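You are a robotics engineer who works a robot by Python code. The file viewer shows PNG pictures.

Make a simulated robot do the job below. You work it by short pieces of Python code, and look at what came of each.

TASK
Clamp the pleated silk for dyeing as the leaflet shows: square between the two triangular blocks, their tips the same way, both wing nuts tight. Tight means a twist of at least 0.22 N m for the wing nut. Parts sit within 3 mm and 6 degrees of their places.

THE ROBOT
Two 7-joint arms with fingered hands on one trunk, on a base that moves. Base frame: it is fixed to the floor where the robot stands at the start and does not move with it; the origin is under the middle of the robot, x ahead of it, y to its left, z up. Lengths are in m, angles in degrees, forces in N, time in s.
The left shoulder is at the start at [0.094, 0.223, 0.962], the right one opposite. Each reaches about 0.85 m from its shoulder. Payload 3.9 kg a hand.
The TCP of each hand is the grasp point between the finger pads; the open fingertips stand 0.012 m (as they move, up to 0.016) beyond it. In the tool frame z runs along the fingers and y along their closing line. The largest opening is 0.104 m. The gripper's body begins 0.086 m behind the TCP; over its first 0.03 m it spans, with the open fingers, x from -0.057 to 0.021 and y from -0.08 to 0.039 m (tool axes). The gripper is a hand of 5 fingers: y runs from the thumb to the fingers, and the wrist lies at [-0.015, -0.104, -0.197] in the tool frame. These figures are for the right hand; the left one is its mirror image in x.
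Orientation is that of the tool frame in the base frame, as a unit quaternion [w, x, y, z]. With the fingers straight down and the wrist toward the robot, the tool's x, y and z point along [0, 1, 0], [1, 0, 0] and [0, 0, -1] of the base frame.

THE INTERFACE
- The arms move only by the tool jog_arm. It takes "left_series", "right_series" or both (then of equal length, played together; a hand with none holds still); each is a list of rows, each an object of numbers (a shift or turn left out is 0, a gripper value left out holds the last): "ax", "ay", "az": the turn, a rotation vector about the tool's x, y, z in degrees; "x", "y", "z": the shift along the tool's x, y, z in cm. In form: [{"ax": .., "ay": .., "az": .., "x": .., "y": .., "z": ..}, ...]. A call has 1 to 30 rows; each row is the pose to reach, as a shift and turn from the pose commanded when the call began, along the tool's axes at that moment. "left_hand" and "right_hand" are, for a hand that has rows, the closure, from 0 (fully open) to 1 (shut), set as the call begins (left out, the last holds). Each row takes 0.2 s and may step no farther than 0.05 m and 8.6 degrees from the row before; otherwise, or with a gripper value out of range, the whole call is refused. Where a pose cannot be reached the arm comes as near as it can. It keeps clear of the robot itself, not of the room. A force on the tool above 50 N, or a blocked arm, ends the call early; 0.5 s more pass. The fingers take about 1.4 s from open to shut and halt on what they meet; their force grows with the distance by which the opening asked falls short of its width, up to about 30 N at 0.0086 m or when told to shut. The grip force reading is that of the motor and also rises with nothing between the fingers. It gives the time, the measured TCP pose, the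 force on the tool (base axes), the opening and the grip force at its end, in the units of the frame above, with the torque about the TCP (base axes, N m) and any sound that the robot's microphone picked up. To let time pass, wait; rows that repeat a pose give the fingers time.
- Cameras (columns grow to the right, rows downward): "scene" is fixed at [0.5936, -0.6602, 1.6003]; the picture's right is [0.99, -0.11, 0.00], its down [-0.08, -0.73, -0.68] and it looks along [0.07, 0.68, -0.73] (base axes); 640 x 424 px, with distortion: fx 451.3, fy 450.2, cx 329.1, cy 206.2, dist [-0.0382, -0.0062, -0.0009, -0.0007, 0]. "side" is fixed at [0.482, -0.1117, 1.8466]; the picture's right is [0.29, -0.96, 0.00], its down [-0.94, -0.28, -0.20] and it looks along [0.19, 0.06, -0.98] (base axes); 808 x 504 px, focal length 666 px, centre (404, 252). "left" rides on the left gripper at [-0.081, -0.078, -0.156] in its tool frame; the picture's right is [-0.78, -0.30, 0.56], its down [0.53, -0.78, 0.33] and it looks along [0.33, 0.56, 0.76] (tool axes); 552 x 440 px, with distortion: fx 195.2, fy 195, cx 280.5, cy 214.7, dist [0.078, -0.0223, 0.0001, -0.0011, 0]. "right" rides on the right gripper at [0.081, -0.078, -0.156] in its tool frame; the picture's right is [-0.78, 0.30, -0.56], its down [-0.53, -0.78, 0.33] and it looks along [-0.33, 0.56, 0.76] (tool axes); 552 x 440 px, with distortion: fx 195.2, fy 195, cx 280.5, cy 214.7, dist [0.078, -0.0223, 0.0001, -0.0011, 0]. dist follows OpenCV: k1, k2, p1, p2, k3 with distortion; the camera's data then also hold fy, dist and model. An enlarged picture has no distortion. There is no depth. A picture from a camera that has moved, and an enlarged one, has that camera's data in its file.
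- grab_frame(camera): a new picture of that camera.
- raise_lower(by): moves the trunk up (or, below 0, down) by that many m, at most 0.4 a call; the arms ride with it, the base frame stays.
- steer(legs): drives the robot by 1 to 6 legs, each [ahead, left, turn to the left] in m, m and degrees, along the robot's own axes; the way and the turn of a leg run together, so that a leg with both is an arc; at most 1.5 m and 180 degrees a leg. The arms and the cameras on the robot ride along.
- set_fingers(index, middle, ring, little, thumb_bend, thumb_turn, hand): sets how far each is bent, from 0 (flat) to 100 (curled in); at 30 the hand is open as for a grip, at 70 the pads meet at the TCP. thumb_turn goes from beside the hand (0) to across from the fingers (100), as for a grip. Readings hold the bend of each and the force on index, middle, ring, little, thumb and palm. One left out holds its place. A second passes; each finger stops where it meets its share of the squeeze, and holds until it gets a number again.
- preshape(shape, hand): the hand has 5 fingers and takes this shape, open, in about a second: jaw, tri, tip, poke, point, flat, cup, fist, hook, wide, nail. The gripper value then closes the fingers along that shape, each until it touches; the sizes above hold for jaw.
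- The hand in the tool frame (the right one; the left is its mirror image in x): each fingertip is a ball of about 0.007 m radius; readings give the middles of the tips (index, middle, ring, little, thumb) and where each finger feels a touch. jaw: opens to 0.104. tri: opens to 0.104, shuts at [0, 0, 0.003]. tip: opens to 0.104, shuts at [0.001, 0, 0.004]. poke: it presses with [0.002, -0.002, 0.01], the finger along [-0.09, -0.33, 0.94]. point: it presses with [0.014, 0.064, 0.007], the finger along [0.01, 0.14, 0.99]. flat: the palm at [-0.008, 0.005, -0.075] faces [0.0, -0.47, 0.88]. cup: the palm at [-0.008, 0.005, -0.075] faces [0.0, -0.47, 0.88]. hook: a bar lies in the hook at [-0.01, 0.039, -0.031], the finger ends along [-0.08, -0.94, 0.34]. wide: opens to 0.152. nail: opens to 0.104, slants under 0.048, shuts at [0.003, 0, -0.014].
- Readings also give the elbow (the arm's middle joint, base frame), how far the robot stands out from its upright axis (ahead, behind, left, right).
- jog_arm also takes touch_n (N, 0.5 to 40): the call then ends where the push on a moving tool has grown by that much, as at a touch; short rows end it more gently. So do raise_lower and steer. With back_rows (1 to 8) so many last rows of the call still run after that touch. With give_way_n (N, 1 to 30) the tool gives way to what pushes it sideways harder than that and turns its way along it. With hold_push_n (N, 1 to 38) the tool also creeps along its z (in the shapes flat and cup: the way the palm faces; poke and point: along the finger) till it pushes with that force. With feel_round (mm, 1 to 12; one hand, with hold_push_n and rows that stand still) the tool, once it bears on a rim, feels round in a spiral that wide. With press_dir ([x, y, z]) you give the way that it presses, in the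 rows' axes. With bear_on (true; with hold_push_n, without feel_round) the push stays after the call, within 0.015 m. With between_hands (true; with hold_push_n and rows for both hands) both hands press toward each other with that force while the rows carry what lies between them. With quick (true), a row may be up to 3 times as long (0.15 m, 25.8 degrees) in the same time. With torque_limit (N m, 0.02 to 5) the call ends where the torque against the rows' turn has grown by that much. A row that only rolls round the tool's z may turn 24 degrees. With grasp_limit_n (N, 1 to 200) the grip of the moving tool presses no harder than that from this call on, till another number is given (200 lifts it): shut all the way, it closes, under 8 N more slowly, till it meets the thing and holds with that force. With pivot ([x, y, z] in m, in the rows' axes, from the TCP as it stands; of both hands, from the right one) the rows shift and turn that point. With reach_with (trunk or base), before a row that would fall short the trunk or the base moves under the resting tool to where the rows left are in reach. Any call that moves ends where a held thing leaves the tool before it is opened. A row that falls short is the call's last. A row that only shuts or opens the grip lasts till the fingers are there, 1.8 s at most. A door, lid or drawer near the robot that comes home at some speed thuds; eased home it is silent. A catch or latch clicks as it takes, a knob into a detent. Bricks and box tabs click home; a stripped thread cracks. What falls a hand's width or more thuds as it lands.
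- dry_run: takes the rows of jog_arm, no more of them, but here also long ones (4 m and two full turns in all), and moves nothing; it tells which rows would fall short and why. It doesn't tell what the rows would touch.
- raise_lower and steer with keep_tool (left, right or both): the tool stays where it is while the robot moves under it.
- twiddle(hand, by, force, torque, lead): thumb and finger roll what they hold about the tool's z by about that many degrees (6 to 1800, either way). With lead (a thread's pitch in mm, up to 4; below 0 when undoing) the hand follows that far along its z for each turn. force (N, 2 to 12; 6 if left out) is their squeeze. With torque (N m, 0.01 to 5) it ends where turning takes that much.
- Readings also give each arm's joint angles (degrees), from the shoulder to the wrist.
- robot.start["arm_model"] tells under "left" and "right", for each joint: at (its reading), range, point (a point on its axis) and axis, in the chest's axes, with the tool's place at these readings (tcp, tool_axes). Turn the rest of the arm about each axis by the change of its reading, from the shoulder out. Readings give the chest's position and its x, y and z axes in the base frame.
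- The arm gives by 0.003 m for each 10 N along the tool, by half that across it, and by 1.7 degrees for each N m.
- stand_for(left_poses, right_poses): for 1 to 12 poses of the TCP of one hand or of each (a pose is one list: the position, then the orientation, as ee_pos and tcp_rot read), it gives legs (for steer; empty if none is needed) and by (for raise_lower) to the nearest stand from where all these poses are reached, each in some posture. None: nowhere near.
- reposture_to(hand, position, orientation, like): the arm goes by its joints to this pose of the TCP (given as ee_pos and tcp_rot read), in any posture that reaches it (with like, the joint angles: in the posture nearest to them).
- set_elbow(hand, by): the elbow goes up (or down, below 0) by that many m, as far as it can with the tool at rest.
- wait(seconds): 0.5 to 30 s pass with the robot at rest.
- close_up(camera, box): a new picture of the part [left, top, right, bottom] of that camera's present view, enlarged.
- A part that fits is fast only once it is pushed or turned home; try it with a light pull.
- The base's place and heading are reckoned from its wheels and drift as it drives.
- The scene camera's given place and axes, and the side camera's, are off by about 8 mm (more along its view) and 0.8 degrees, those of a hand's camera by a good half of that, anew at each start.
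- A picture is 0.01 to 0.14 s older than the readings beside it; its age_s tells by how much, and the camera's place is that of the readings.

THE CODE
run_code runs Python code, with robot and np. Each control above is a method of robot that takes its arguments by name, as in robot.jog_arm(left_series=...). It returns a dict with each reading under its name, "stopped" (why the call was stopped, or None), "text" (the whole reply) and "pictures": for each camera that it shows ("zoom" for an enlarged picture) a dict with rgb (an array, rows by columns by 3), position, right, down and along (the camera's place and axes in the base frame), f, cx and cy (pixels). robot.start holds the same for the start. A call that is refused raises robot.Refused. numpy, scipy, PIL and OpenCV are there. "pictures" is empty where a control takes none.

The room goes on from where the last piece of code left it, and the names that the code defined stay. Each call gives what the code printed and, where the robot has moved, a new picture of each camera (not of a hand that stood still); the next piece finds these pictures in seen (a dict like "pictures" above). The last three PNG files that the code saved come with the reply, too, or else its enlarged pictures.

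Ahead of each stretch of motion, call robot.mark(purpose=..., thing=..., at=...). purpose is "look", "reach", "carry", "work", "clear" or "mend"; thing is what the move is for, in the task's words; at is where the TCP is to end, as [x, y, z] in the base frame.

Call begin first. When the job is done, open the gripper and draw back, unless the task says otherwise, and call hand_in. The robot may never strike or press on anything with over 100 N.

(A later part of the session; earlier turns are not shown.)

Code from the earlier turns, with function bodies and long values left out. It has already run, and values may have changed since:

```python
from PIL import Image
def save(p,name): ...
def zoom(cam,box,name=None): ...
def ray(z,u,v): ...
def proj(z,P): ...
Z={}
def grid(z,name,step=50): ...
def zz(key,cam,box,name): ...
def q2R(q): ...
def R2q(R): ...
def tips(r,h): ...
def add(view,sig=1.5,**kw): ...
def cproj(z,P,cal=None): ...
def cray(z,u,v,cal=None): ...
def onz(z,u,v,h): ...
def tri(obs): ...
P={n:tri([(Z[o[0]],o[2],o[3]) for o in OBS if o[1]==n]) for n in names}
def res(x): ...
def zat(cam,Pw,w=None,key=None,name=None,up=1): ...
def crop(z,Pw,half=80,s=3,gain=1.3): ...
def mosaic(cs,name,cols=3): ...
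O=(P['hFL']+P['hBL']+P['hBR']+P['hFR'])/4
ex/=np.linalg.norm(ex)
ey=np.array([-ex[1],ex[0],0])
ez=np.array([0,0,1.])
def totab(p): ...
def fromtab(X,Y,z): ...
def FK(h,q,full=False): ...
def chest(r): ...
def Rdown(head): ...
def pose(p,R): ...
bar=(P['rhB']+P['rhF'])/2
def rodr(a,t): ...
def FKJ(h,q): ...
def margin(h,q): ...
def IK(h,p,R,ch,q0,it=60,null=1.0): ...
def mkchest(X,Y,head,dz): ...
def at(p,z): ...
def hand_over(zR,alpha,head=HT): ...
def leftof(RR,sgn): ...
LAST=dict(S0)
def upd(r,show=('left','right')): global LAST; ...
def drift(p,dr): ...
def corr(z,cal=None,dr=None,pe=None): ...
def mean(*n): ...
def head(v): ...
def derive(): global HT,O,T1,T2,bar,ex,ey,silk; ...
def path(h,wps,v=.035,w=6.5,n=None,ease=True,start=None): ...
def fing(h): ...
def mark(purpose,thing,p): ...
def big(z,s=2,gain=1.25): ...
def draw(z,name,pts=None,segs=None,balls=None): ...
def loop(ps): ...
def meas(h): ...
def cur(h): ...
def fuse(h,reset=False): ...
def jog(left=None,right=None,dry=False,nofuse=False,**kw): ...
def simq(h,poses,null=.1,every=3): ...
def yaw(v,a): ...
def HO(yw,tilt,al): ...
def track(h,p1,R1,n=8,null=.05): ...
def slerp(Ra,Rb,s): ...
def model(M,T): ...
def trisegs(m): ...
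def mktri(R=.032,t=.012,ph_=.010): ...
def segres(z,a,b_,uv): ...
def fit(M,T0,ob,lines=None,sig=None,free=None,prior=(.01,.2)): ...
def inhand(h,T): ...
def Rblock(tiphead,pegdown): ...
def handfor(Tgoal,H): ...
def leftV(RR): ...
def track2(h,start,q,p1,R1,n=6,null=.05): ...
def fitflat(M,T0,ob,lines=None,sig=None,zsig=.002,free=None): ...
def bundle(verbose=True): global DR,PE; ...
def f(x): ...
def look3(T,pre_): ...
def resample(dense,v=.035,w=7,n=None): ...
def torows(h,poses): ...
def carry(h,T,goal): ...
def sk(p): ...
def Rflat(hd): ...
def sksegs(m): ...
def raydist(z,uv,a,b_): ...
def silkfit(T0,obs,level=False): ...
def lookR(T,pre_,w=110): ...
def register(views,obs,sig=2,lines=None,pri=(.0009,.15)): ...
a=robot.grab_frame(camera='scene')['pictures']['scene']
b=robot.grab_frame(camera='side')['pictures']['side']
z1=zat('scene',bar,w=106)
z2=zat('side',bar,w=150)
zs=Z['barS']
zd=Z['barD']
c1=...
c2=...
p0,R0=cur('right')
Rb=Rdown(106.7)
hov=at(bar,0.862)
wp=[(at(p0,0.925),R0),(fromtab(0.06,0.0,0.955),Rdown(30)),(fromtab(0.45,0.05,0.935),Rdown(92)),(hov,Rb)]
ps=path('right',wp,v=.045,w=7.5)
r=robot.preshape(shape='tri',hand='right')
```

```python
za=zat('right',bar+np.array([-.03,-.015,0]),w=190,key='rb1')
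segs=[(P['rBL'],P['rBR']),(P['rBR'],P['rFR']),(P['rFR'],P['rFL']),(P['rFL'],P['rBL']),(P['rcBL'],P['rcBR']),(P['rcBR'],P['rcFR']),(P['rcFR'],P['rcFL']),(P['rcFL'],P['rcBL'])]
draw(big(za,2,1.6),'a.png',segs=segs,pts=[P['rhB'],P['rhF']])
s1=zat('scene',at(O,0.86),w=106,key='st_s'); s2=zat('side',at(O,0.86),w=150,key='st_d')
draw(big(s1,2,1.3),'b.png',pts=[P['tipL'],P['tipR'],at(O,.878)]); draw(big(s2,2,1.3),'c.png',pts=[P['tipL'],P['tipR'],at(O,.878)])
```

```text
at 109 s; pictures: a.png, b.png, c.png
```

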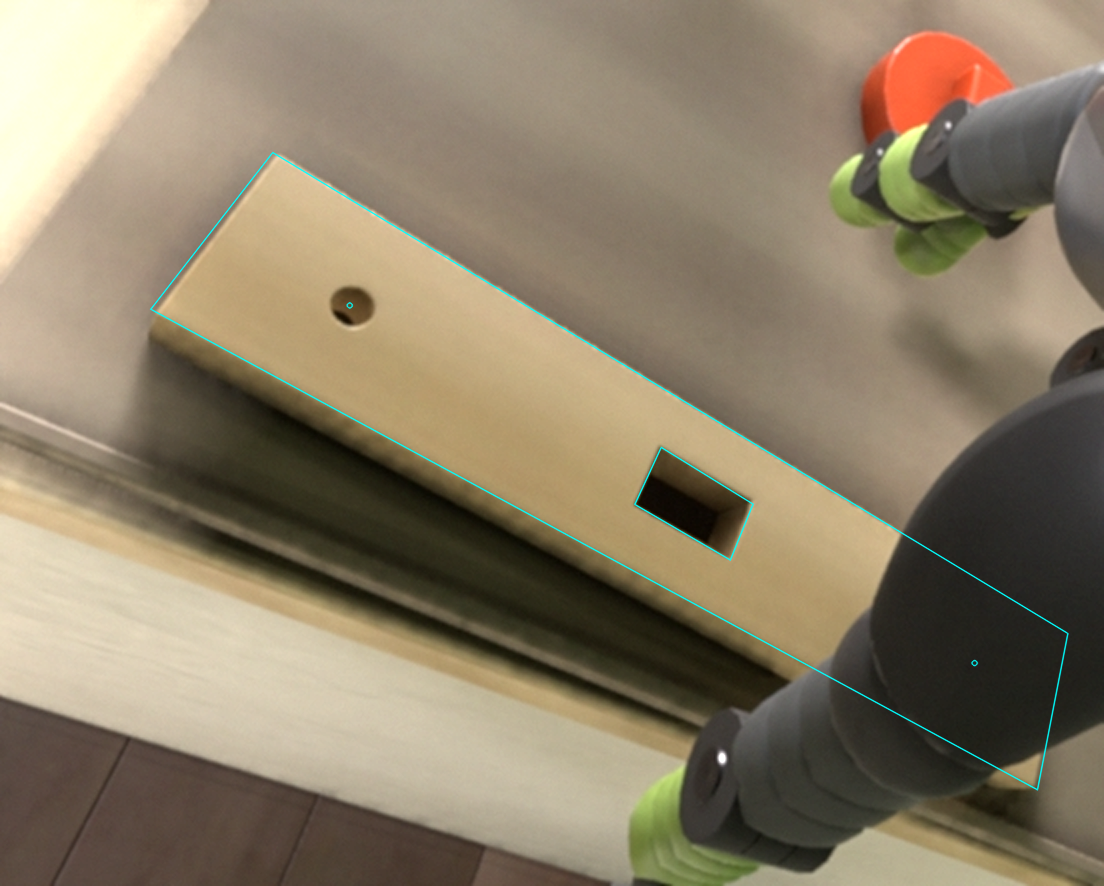

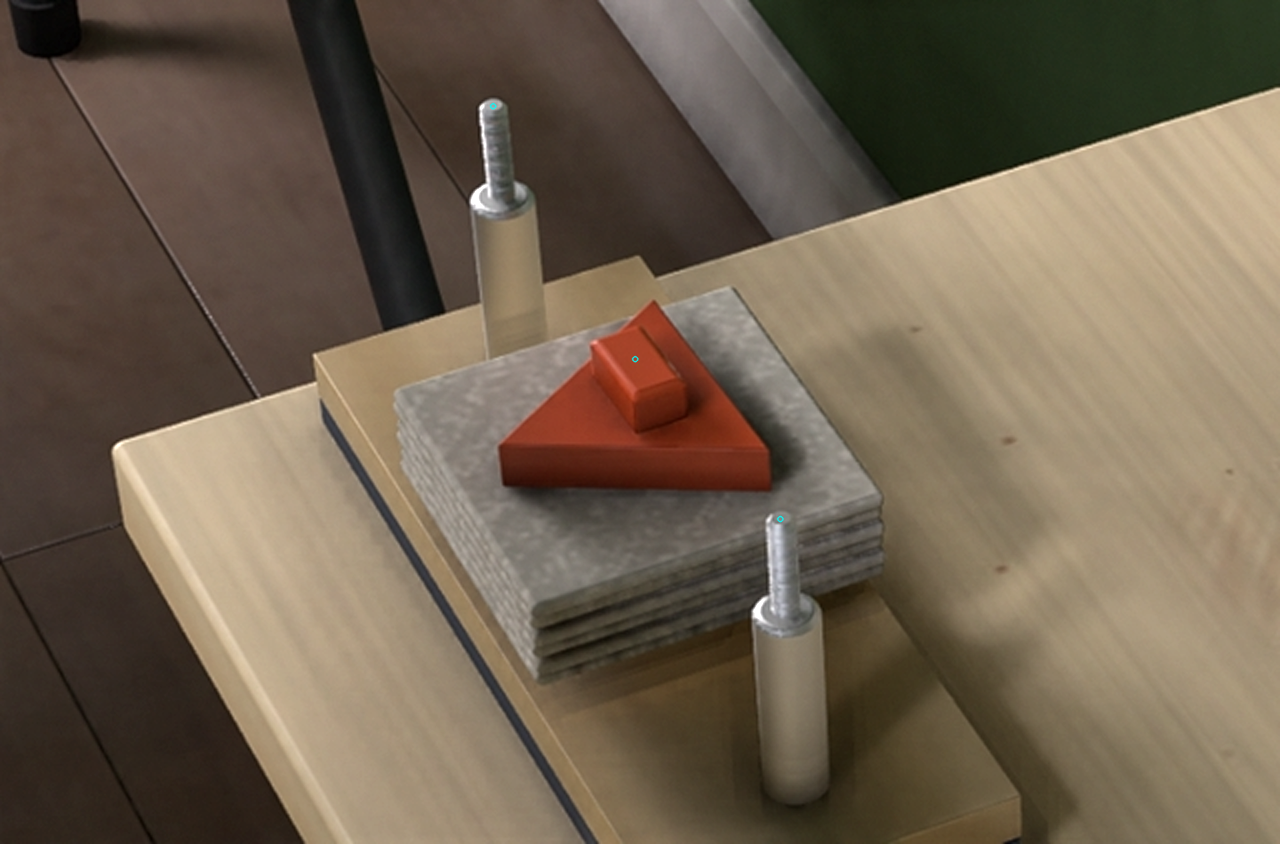

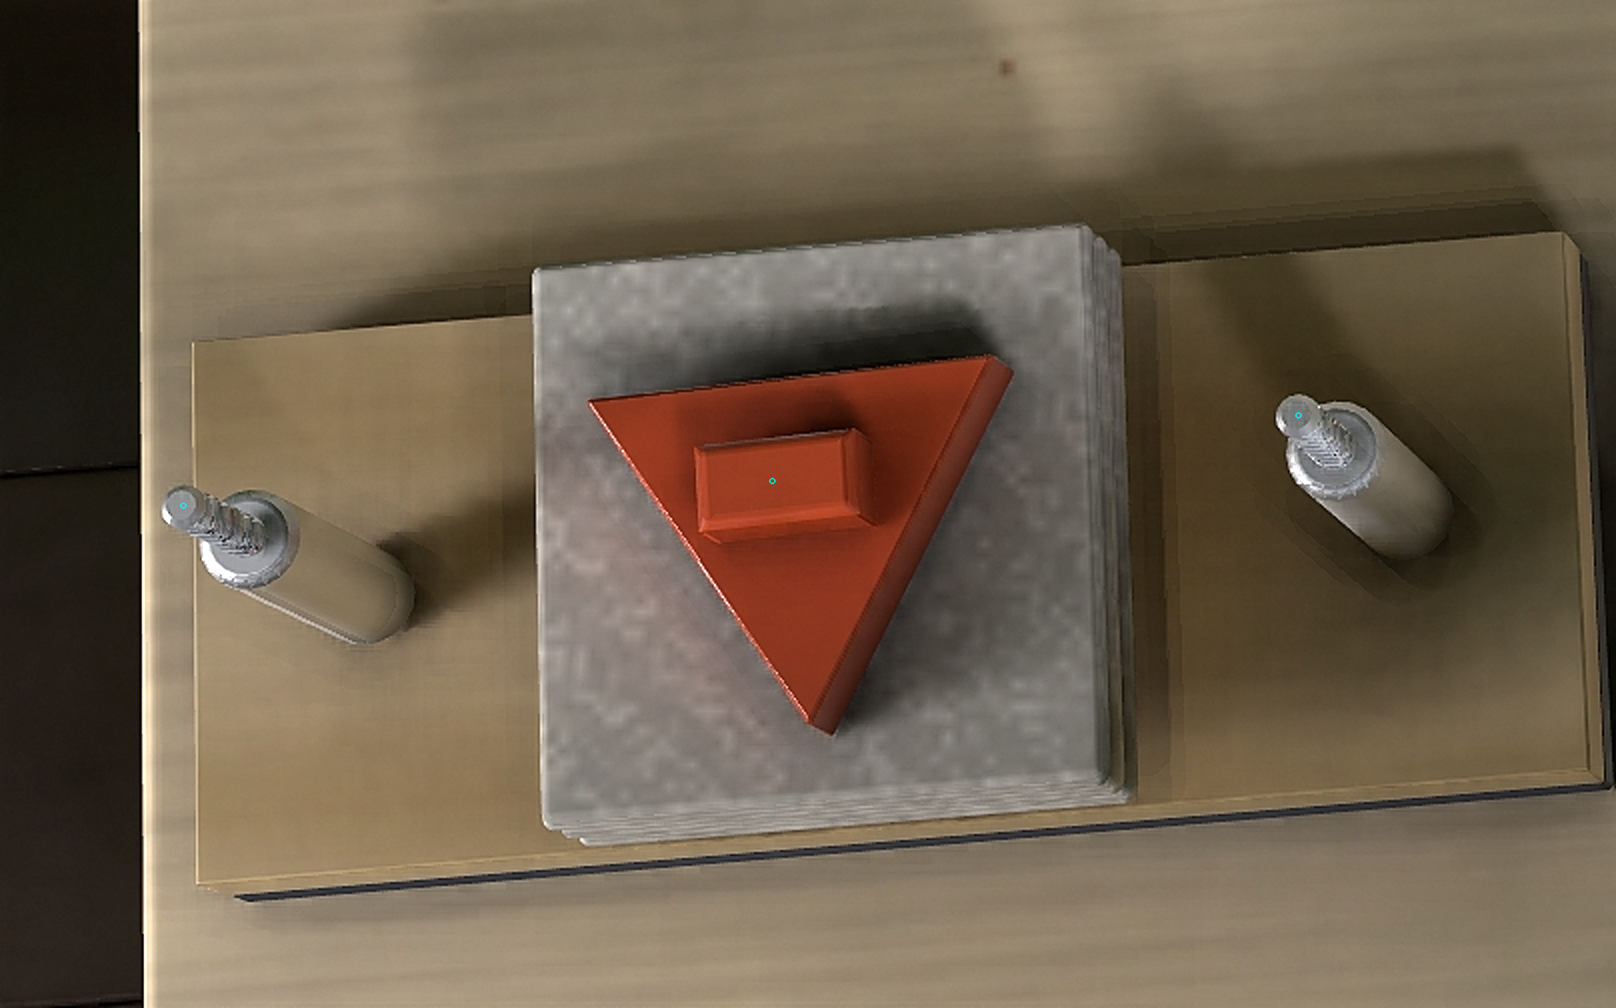

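```python
bx=(P['rhB']-P['rhF']); bx/=np.linalg.norm(bx); by=np.array([bx[1],-bx[0],0])  # by: toward the rim
def bf(p): d=p-bar; return np.array([d@bx,d@by,p[2]])
A=big(Z['rb1'],2); S=big(Z['barS'],2); D=big(Z['barD'],2)
for h in (0.806,0.809,0.812):
    out=[]
    for z,uvs in ((A,[(0,402),(100,447)]),(A,[(330,548),(700,712)]),(S,[(305,843),(1275,342)]),(D,[(938,0),(1062,1000)])):
        a,b_=[bf(onz(z,u,v,h)) for u,v in uvs]; out.append((a[1]+(b_[1]-a[1])*(0-a[0])/(b_[0]-a[0]))*1000)
    print(h,np.round(out,1))
c=crop(Z['rb1'],bar+by*.03-bx*.01+np.array([0,0,-.01]),half=70,s=6,gain=2.6)
c2=crop(Z['barS'],bar+by*.03+np.array([0,0,-.01]),half=70,s=6,gain=2.0)
sg=[(at(bar+by*.0315-bx*.01+by*.0009,.809),at(bar+by*.0315+bx*.01-by*.0009,.809))]
mosaic([draw(c,None,segs=sg),draw(c2,None,segs=sg)],'a.png',2)
print(bf(onz(A,352,308,.8198))*1000, bf(onz(A,694,504,.8198))*1000)
```

```text
0.806 [33.3 32.6 30.9 33.4]
0.809 [34.  33.2 31.6 32.3]
0.812 [34.6 33.9 32.4 31.3]
[-74.3539   0.2365 819.8   ] [ -0.31     0.3112 819.8   ]
at 109 s; pictures: a.png
```

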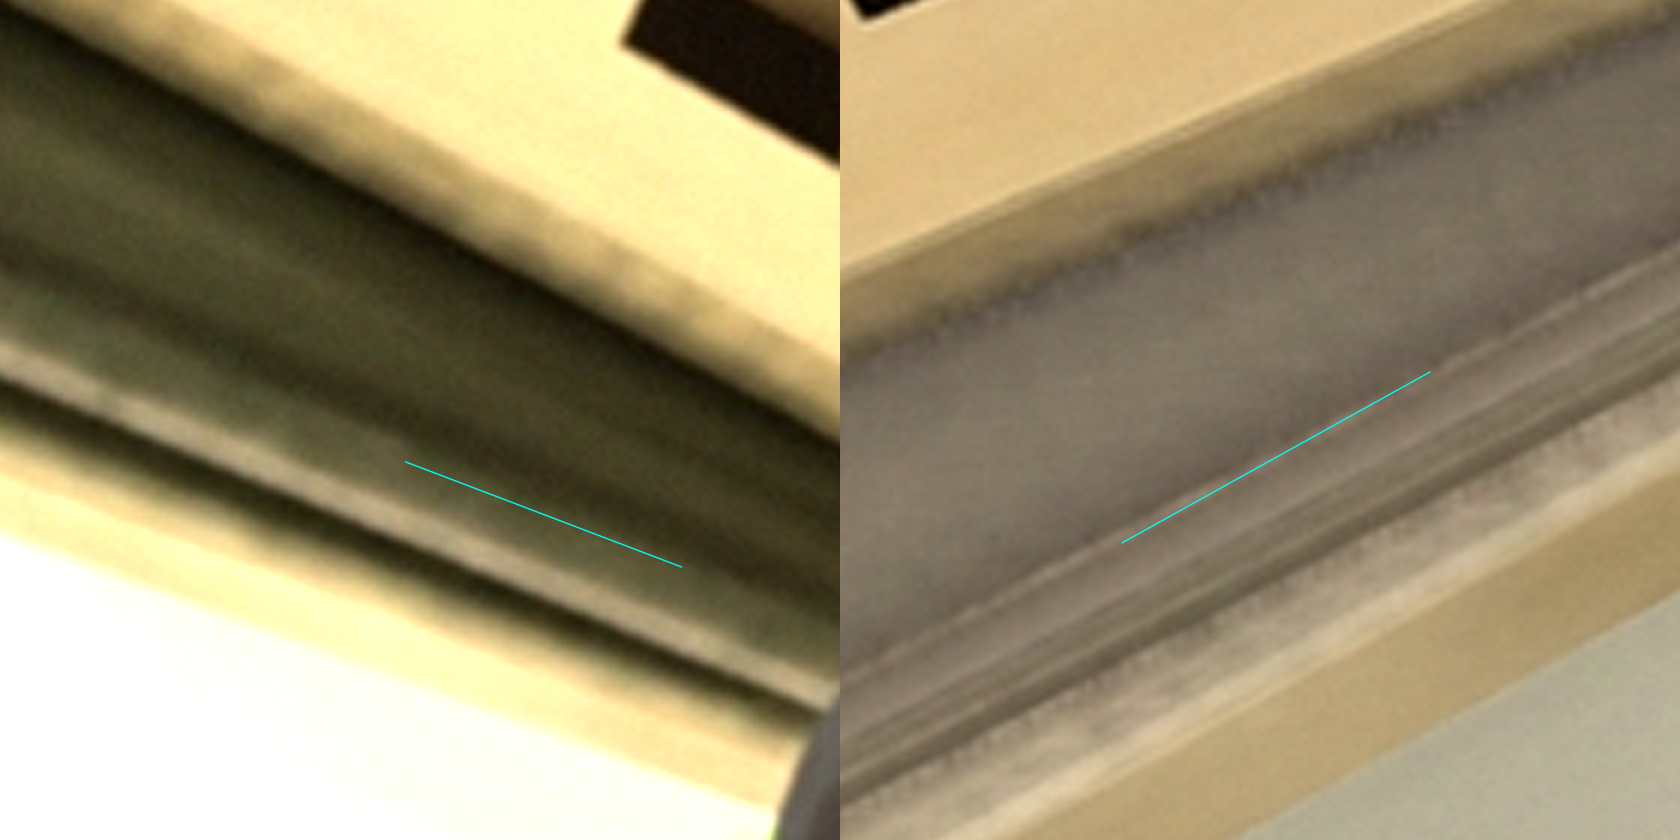

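```python
barc=bar+by*0.0003
Rb=Rdown(head(-by))
print(head(-by))
g=at(barc-by*0.002,0.835)
ps=path('right',[(g,Rb)],n=5)
r=jog(right=ps,right_hand=0.56,grasp_limit_n=14); fing('right')
print([ (bf(t)*1000).round(1) for t in tips(LAST,'right')[[0,1,4]]])
za=zat('right',bar+np.array([-.02,-.01,0]),w=160,key='rb2')
draw(big(za,2,1.6),'a.png',segs=segs,pts=[P['rhB'],P['rhF']],balls=tips(LAST,'right')[[0,1,4]])
```

```text
106.70054898450873
t 113.1 stopped: None
  right p [0.8566, -0.3117, 0.8365] head 106.7 z [ 0.004  0.003 -1.   ] F [-0.7, -0.9, -0.2] T [0.0, 0.01, -0.06] gap 0.046 grip 0.0 q [74.3, 67.4, -77.5, 59.2, 124.2, -80.9, -93.7]
    right meas-cmd mm [ 1.2 -0.4  1.5] deg [-0.08 -0.24  0.02]
   ["right joints allow a turn about the tool's z of: [240.0, -80.0]"]
right tips [[0.0094, 0.0295, 0.0041], [-0.008, 0.0293, 0.004], [-0.0252, -0.0062, -0.0547], [-0.0358, -0.0081, -0.0613], [-0.0007, -0.0308, 0.0028]] bend [52.0, 52.0, 95.0, 96.0, 52.0, 100.0] forces [0.0, 0.0, 0.1, 0.0, 0.0, 0.1]
[array([ -8.3, -30.4, 832.4]), array([  9.1, -30.2, 832.6]), array([  1.8,  29.9, 833.7])]
at 113 s; pictures: scene, right, side, a.png
```

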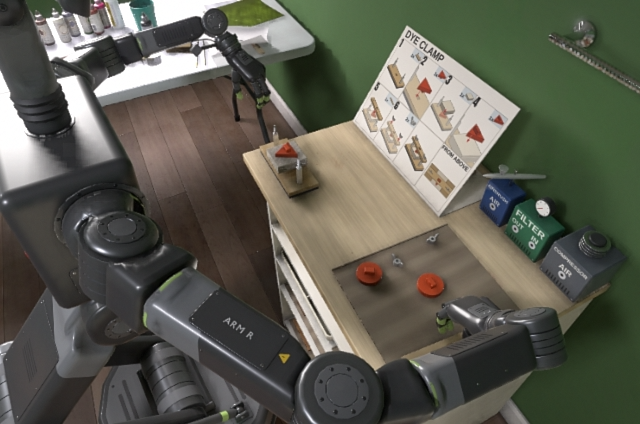

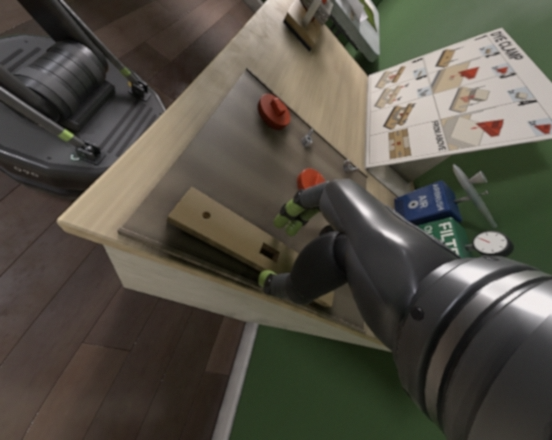

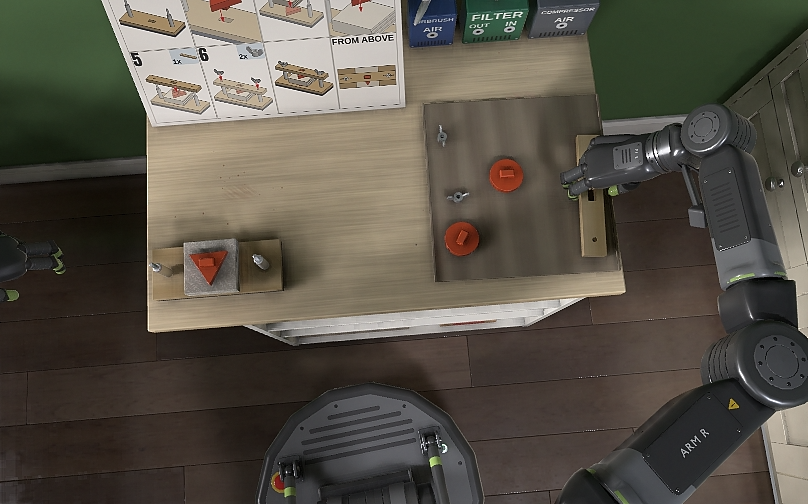

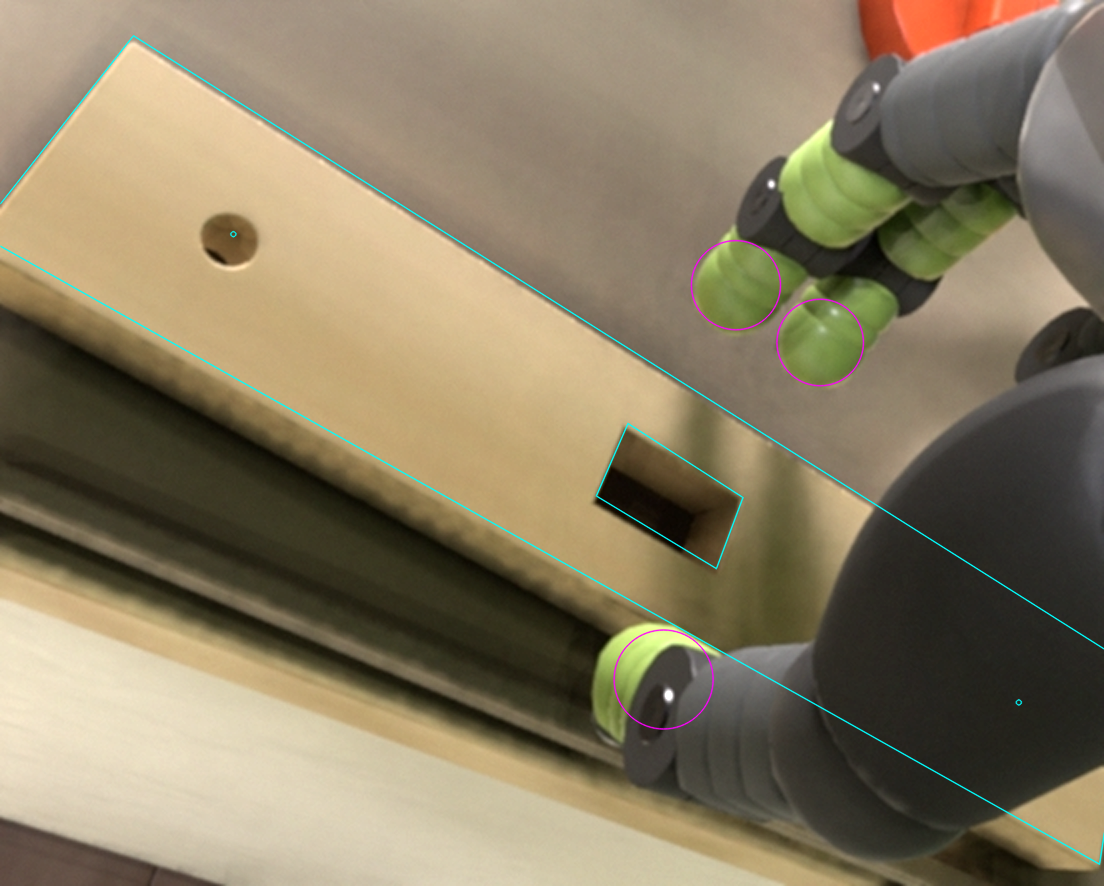

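```python
p0,R0=cur('right'); print(p0)
g=at(p0-by*0.0004,0.8195)
ps=path('right',[(g,R0)],n=4)
r=jog(right=ps,touch_n=2.5); fing('right')
print([ (bf(t)*1000).round(1) for t in tips(LAST,'right')[[0,1,4]]], r.get('right_touch'))
if not r['stopped']:
    r=jog(right=[cur('right')]*2,right_hand=1.0,grasp_limit_n=14); fing('right'); print(r.get('right_touch'))
    print([ (bf(t)*1000).round(1) for t in tips(LAST,'right')[[0,1,4]]])
za=zat('right',bar+np.array([-.02,-.01,0]),w=170,key='rb3')
draw(big(za,2,1.6),'a.png',segs=segs,pts=[P['rhB'],P['rhF']],balls=tips(LAST,'right')[[0,1,4]])
```

```text
[ 0.8557 -0.3114  0.8354]
t 114.7 stopped: stopped in row 4 (right hand): the force on the tool changed by as much as was asked; the commanded pose now lies on the row's line, as far along as the tool got
  right p [0.8559, -0.3121, 0.8204] head 106.7 z [ 0.004  0.003 -1.   ] F [-0.2, 0.4, 1.0] T [0.01, 0.02, 0.05] gap 0.046 grip 0.1 q [72.4, 66.8, -77.3, 58.4, 124.4, -79.6, -95.0]
   ["right joints allow a turn about the tool's z of: [240.0, -80.0]", "stopped in row 4 (right hand): the force on the tool changed by as much as was asked; the commanded pose now lies on the row's line, as far along as the tool got"]
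right tips [[0.0094, 0.0295, 0.0041], [-0.008, 0.0293, 0.004], [-0.0242, -0.0072, -0.0559], [-0.0358, -0.0081, -0.0613], [-0.0007, -0.0308, 0.0028]] bend [52.0, 52.0, 95.0, 96.0, 52.0, 100.0] forces [0.0, 0.0, 0.1, 0.0, 0.5, 0.0]
[array([ -9.1, -30.2, 816.3]), array([  8.3, -30. , 816.5]), array([  1. ,  30.1, 817.6])] [None, None, None, None, [0.0036, -0.0356, 0.0124]]
at 115 s; pictures: scene, right, side, a.png
```

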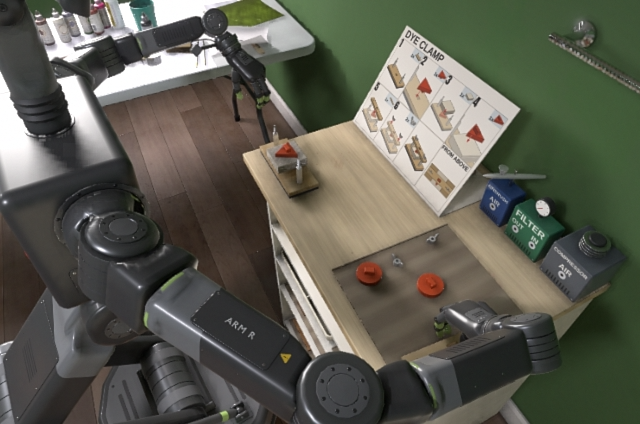

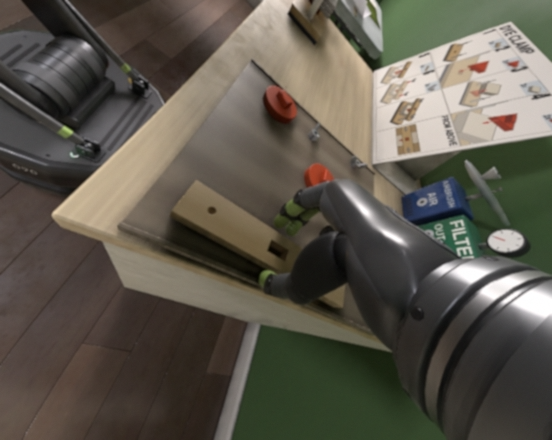

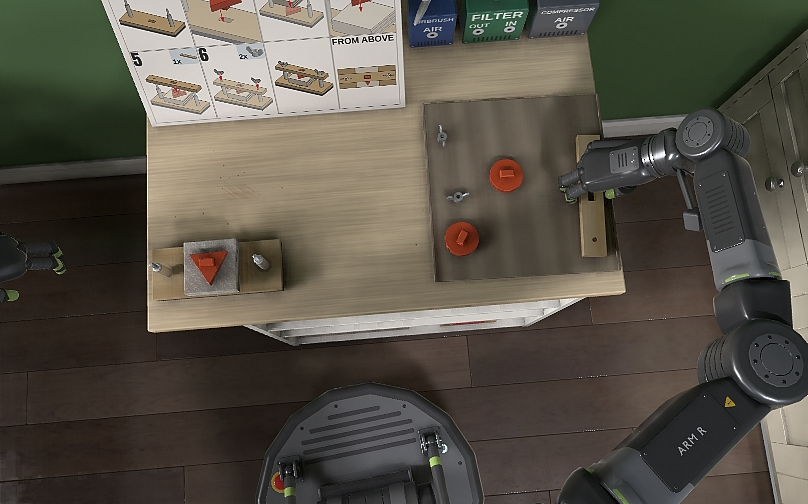

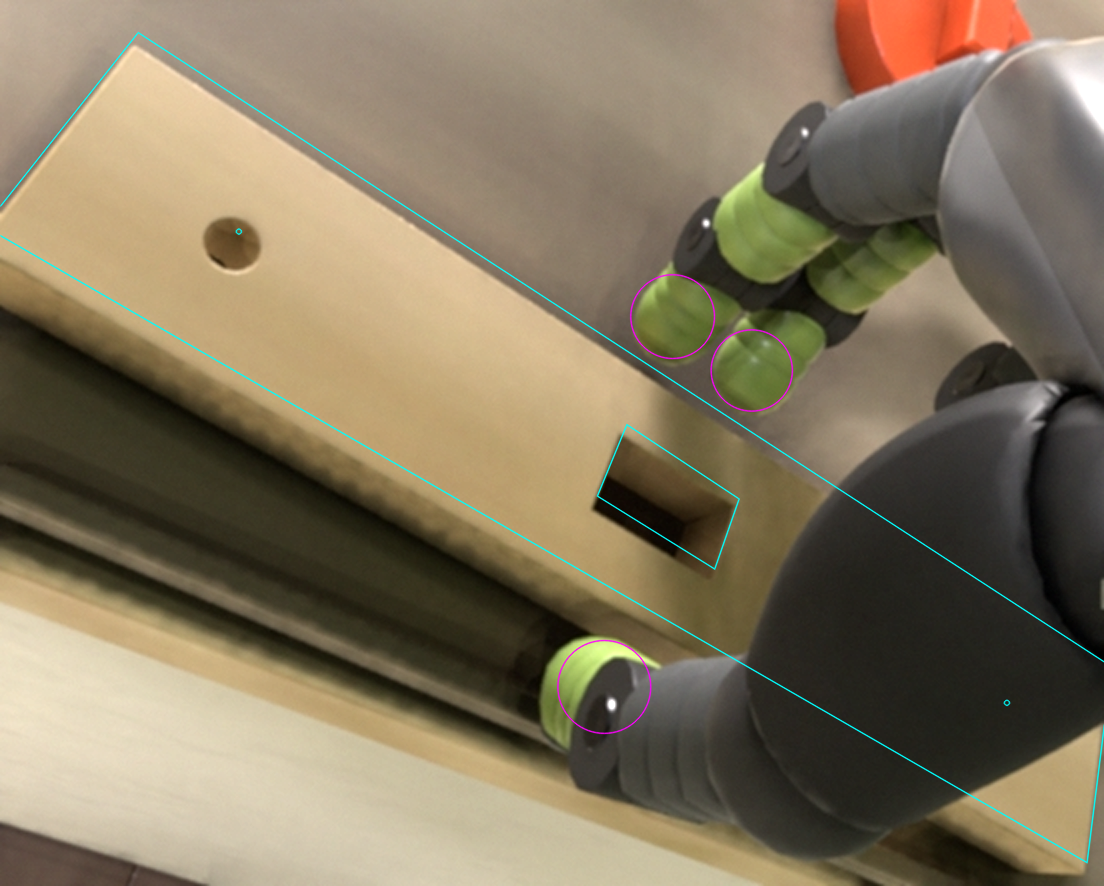

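```python
p0,R0=cur('right')
r=jog(right=[(p0,R0),(p0-[0,0,.0007],R0),(p0-[0,0,.0015],R0)],right_hand=0.615,touch_n=2.5); fing('right'); print(r.get('right_touch'))
r=jog(right=[cur('right')]*2,right_hand=1.0,grasp_limit_n=14); fing('right'); print(r.get('right_touch'))
print([ (bf(t)*1000).round(1) for t in tips(LAST,'right')[[0,1,4]]])
za=zat('right',bar+np.array([-.02,-.01,0]),w=180,key='rb3')
draw(big(za,2,1.6),'a.png',segs=segs,pts=[P['rhB'],P['rhF']],balls=tips(LAST,'right')[[0,1,4]])
```

```text
t 115.9 stopped: None
  right p [0.8571, -0.3111, 0.8208] head 106.7 z [ 0.004  0.003 -1.   ] F [0.1, 0.5, 0.9] T [-0.04, 0.01, -0.01] gap 0.0409 grip 0.1 q [72.3, 66.5, -77.3, 57.9, 124.5, -79.6, -95.2]
    right meas-cmd mm [1.2 1.  1.9] deg [0. 0. 0.]
   ["right joints allow a turn about the tool's z of: [240.0, -80.0]"]
right tips [[0.0095, 0.0267, 0.0039], [-0.0086, 0.028, 0.0043], [-0.0253, -0.0074, -0.0548], [-0.0361, -0.0082, -0.0619], [0.0001, -0.0282, 0.0025]] bend [54.0, 54.0, 95.0, 96.0, 54.0, 100.0] forces [0.0, 0.1, 0.1, 0.0, 0.4, 0.1]
[None, None, None, None, [0.0029, -0.0323, 0.0117]]
t 117.4 stopped: None
  right p [0.856, -0.3111, 0.8187] head 106.7 z [ 0.004  0.003 -1.   ] F [0.5, -0.8, -0.1] T [0.01, 0.01, 0.02] gap 0.0316 grip 13.8 q [72.2, 66.5, -77.3, 57.9, 124.5, -79.5, -95.3]
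    right meas-cmd mm [-0.5  0.5 -1.1] deg [0. 0. 0.]
   ["right joints allow a turn about the tool's z of: [240.0, -80.0]"]
right tips [[0.0081, 0.0234, 0.0035], [-0.009, 0.0223, 0.0046], [-0.0258, -0.0081, -0.0625], [-0.0354, -0.0073, -0.0677], [0.0007, -0.0226, 0.0031]] bend [58.0, 58.0, 100.0, 100.0, 58.0, 100.0] forces [6.2, 6.1, 0.0, 0.0, 12.7, 0.1]
[[0.0083, 0.0188, 0.0045], [-0.0096, 0.0177, 0.0042], None, None, [-0.0009, -0.0179, 0.0034]]
[array([ -7.4, -25.1, 815.2]), array([  9.7, -24. , 814.2]), array([ -0. ,  20.9, 815.6])]
at 117 s; pictures: scene, right, side, a.png
```

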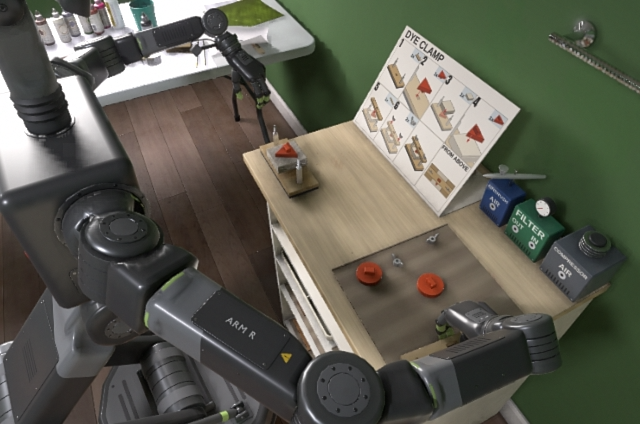

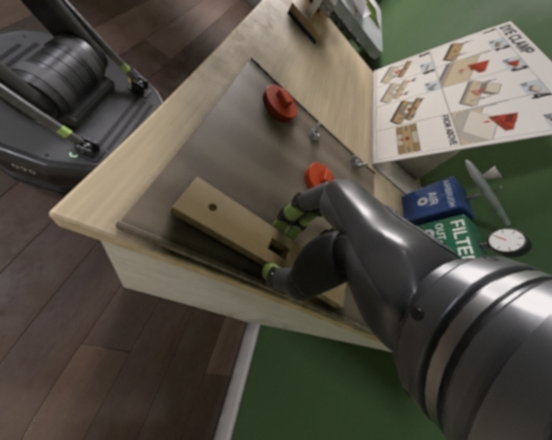

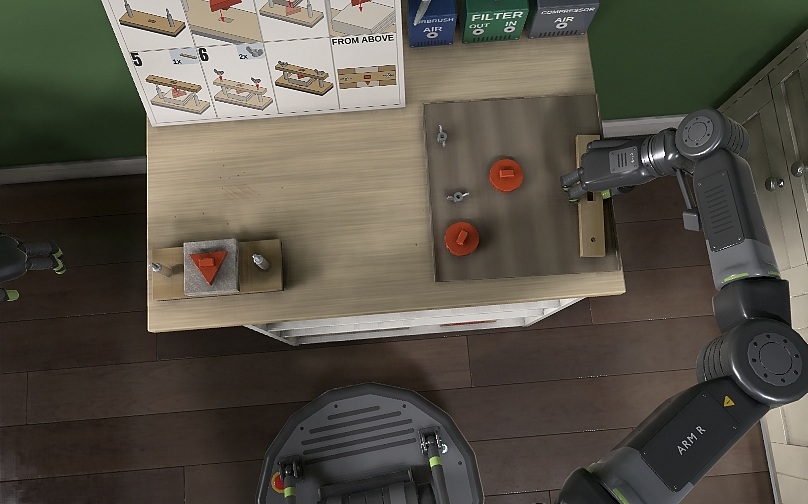

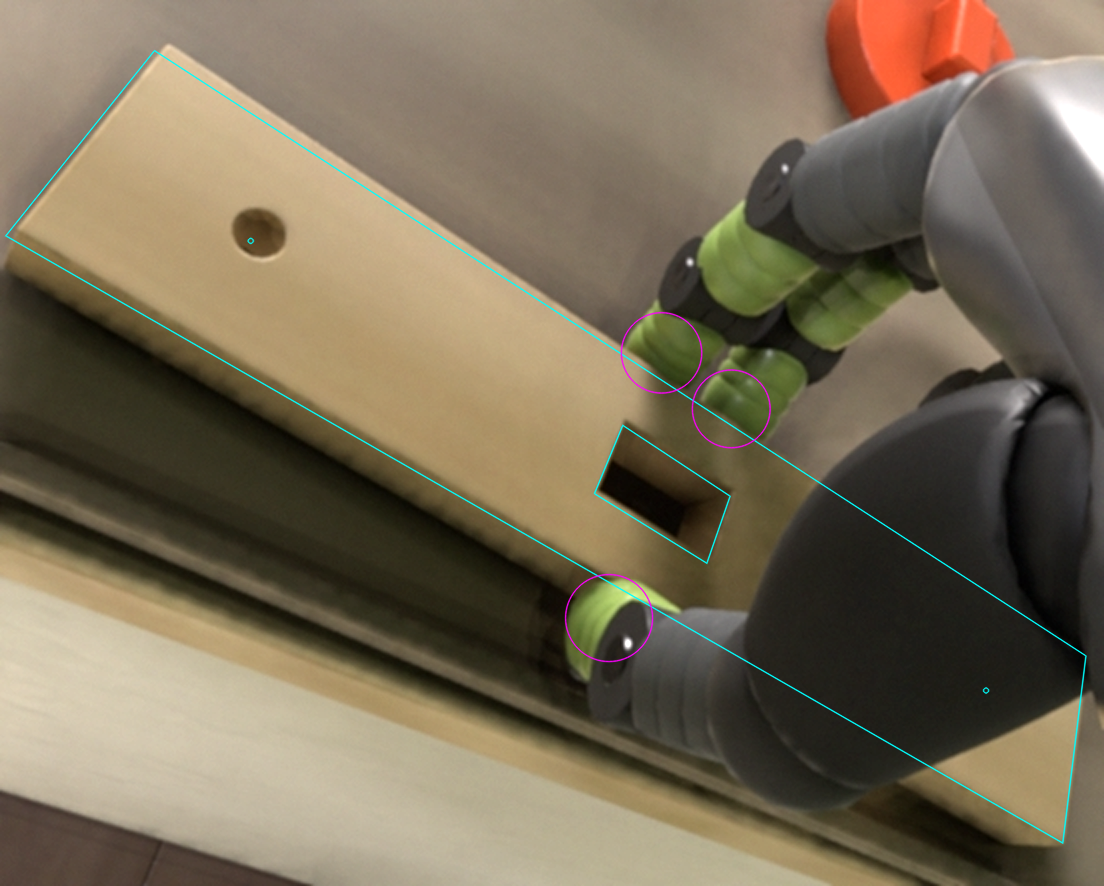

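```python
rc=np.linalg.norm(P['rcBL']-P['rcFL']),np.linalg.norm(P['rcBL']-P['rcBR']); print(rc, np.linalg.norm(P['rBL']-P['rFL']),np.linalg.norm(P['rBL']-P['rBR']),np.linalg.norm(P['rhB']-P['rhF']))
# bar model: x along tool x (toward camera end), y along tool y, z up -> use right-handed frame: u=-toolx? keep own frame
# frame: X = toward camera end (F), Y = toward thumb side (R), Z up
L,W_=.1,.018; a,b_=rc[0]/2,rc[1]/2
BM={'FL':np.array([L,-W_,0]),'FR':np.array([L,W_,0]),'BL':np.array([-L,-W_,0]),'BR':np.array([-L,W_,0]),
    'cFL':np.array([a,-b_,0]),'cFR':np.array([a,b_,0]),'cBL':np.array([-a,-b_,0]),'cBR':np.array([-a,b_,0]),'hF':np.array([.075,0,0]),'hB':np.array([-.075,0,0])}
for k in list(BM): BM[k+'_']=BM[k]-[0,0,.014]
Rbar0=np.stack([-bx,np.cross(ez,-bx),ez],1); print(Rbar0[:,1],by)
Z['t']=big(Z['rb3'],2)
T=fit(BM,(bar,Rbar0),{'t':{'FL':(165,44),'FR':(13,232),'hF':(259,234),'cFL':(627,423),'cFR':(598,491),'cBL':(734,492),'cBR':(711,560),'BR':(1067,842),'FR_':(7,270)}},prior=(.003,.01))
Hb=inhand('right',T); print(Hb[0]*1000,Hb[1].round(3))
Rgoal=np.stack([-ex,np.cross(ez,-ex),ez],1)
mid=(P['tipL']+P['tipR'])/2; print(mid,O,head(P['tipL']-P['tipR']))
pg,Rg=handfor((at(mid,0.8927+.014+.010),Rgoal),Hb); print(pg,head(Rg[:,1]),Rg[:,2])
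p0,R0=cur('right')
wp=[(at(p0,0.86),R0),(fromtab(0.5,0.055,0.925),Rdown(96)),(fromtab(0.08,0.003,0.95),Rdown(29)),(at(pg,0.935),Rg),(pg,Rg)]
ps=path('right',wp,v=.04,w=7); print(len(ps))
for p,R in ps: print(totab(p).round(3),round(head(R[:,1]),1))
simq('right',ps); jog(right=ps,dry=True)
```

```text
(np.float64(0.022987797052562965), np.float64(0.012595073730883807)) 0.19945704805268352 0.03575490122453352 0.15004389592499476
[ 0.2874 -0.9578  0.    ] [ 0.2874 -0.9578  0.    ]
fit d mm [ 0.32  1.29 -0.42] deg [-0.33  0.22 -0.51] sd [0.11 0.18 0.31] [0.5  0.25 0.13] offs [] rms 0.84 max 2.8
[-0.0265 -0.5203 -0.6761] [[ 1.     0.009 -0.   ]
 [ 0.009 -1.    -0.004]
 [-0.     0.004 -1.   ]]
[0.5669 0.2178 0.8926] [0.5668 0.2179 0.8199] 111.64607097696401
[0.5673 0.218  0.916 ] 22.145992220113776 [-0.0038 -0.0019 -1.    ]
20
[0.599 0.074 0.837] 106.7
[0.597 0.073 0.869] 106.5
[0.572 0.068 0.896] 103.9
[0.539 0.062 0.914] 100.4
[0.503 0.055 0.925] 96.3
[0.465 0.049 0.93 ] 91.3
[0.428 0.044 0.934] 85.6
[0.39  0.038 0.937] 79.3
[0.353 0.032 0.94 ] 72.6
[0.316 0.027 0.943] 66.0
[0.279 0.023 0.945] 59.3
[0.242 0.018 0.947] 52.7
[0.204 0.014 0.948] 46.2
[0.166 0.01  0.949] 40.2
[0.128 0.007 0.95 ] 34.8
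[0.09  0.004 0.95 ] 30.1
[0.052 0.002 0.949] 26.4
[0.014 0.001 0.943] 23.3
[0.    0.001 0.927] 22.1
[0.    0.001 0.916] 22.1
   right 0 [ 74.  67. -77.  58. 124. -81. -94.] 0.0 elbow [ 0.67 -0.22  1.08]
   right 3 [ 81.  73. -75.  79. 120. -77. -71.] 0.0 elbow [ 0.69 -0.24  1.11]
   right 6 [ 84.  73. -77. 103. 107. -61. -33.] 0.0 elbow [ 0.69 -0.25  1.11]
   right 9 [ 89.  63. -81. 119.  77. -60.  21.] 0.0 elbow [ 0.66 -0.2   1.12]
   right 12 [ 92.  41. -84. 121.  58. -78.  65.] 0.0 elbow [ 0.56 -0.11  1.12]
   right 15 [ 95.  15. -87. 108.  54. -93.  90.] 0.0 elbow [ 0.42 -0.06  1.13]
   right 18 [ 95.  -4. -91.  90.  54. -95.  98.] 0.0 elbow [ 0.32 -0.07  1.13]
   right 19 [ 94.  -4. -92.  89.  54. -93.  99.] 0.0 elbow [ 0.32 -0.07  1.13]
every row is in reach
right fingertips at the last pose, as now bent (base frame): [[0.585, 0.234, 0.91], [0.59, 0.218, 0.91], [0.57, 0.193, 0.978], [0.574, 0.182, 0.983], [0.545, 0.209, 0.912]]
at 117 s; pictures: scene, side
```

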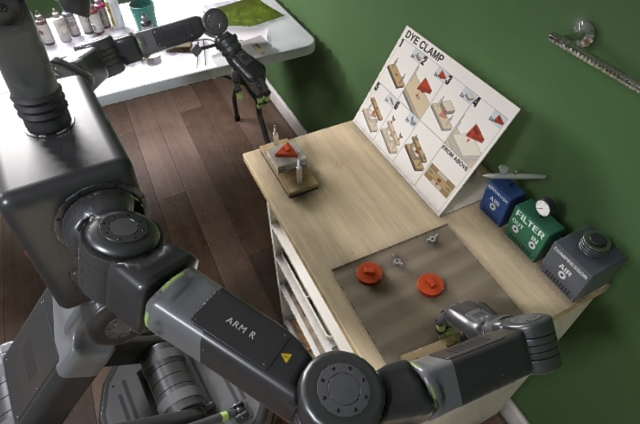

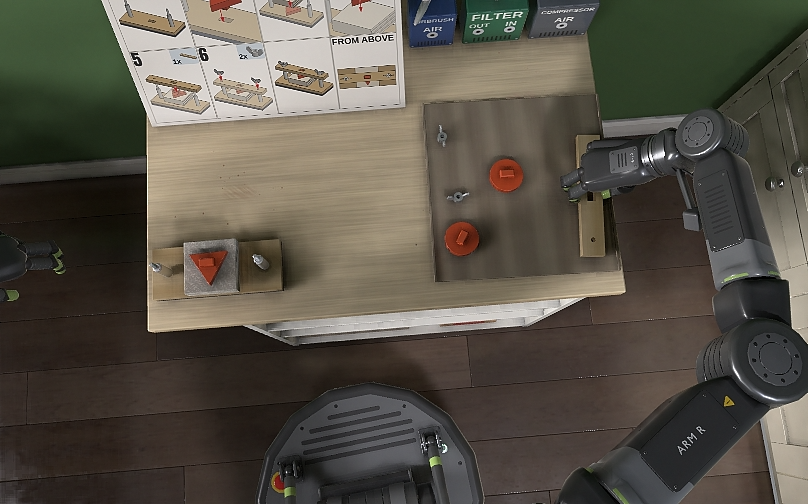

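```python
mark('carry','top bar',at(pg,0.8815))
r=jog(right=ps); fing('right'); print(r.get('right_touch'), r.get('heard'))
def barsegs(T):
    m=model(BM,T); return [(m[a],m[b]) for a,b in [('FL','FR'),('FR','BR'),('BR','BL'),('BL','FL'),('cFL','cFR'),('cFR','cBR'),('cBR','cBL'),('cBL','cFL'),('FR_','BR_'),('FR','FR_'),('FL_','FR_'),('FL','FL_')]],[m['hF'],m['hB']]
pm,Rm=meas('right'); Tb=(pm+Rm@Hb[0],Rm@Hb[1])
BP=[P[k] for k in ('bBL','bFL','bFR','bBR','tipL','tipR')]
sg,pt=barsegs(Tb)
za=zat('right',at(O,0.885)-ex*.02-ey*.01,w=200,key='hb1'); draw(big(za,2,1.5),'a.png',segs=sg,pts=pt+BP)
zl=zat('left',at(O,0.87)-ex*.03,w=200,key='hl1'); draw(big(zl,2,1.5),'b.png',segs=sg,pts=pt+BP)
```

```text
t 121.9 stopped: None
  right p [0.5672, 0.2188, 0.9155] head 22.4 z [-0.008 -0.009 -1.   ] F [0.3, -0.3, -0.7] T [0.02, 0.01, 0.03] gap 0.0316 grip 14.3 q [92.7, -3.3, -91.1, 90.2, 52.4, -94.8, 97.9]
    right meas-cmd mm [-0.1  0.8 -0.5] deg [ 0.39 -0.27 -0.28]
   ["right joints allow a turn about the tool's z of: [60.0, -160.0]"]
right tips [[0.0093, 0.0227, 0.0037], [-0.009, 0.0223, 0.0046], [-0.0254, -0.004, -0.0664], [-0.0375, -0.0059, -0.0709], [0.0007, -0.0226, 0.0031]] bend [58.0, 58.0, 100.0, 100.0, 58.0, 100.0] forces [6.1, 6.2, 0.0, 0.0, 12.3, 0.0]
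[[0.0094, 0.0184, 0.0033], [-0.0087, 0.018, 0.0037], None, None, [0.0001, -0.0185, 0.0029]] None
at 122 s; pictures: scene, right, side, a.png, b.png
```

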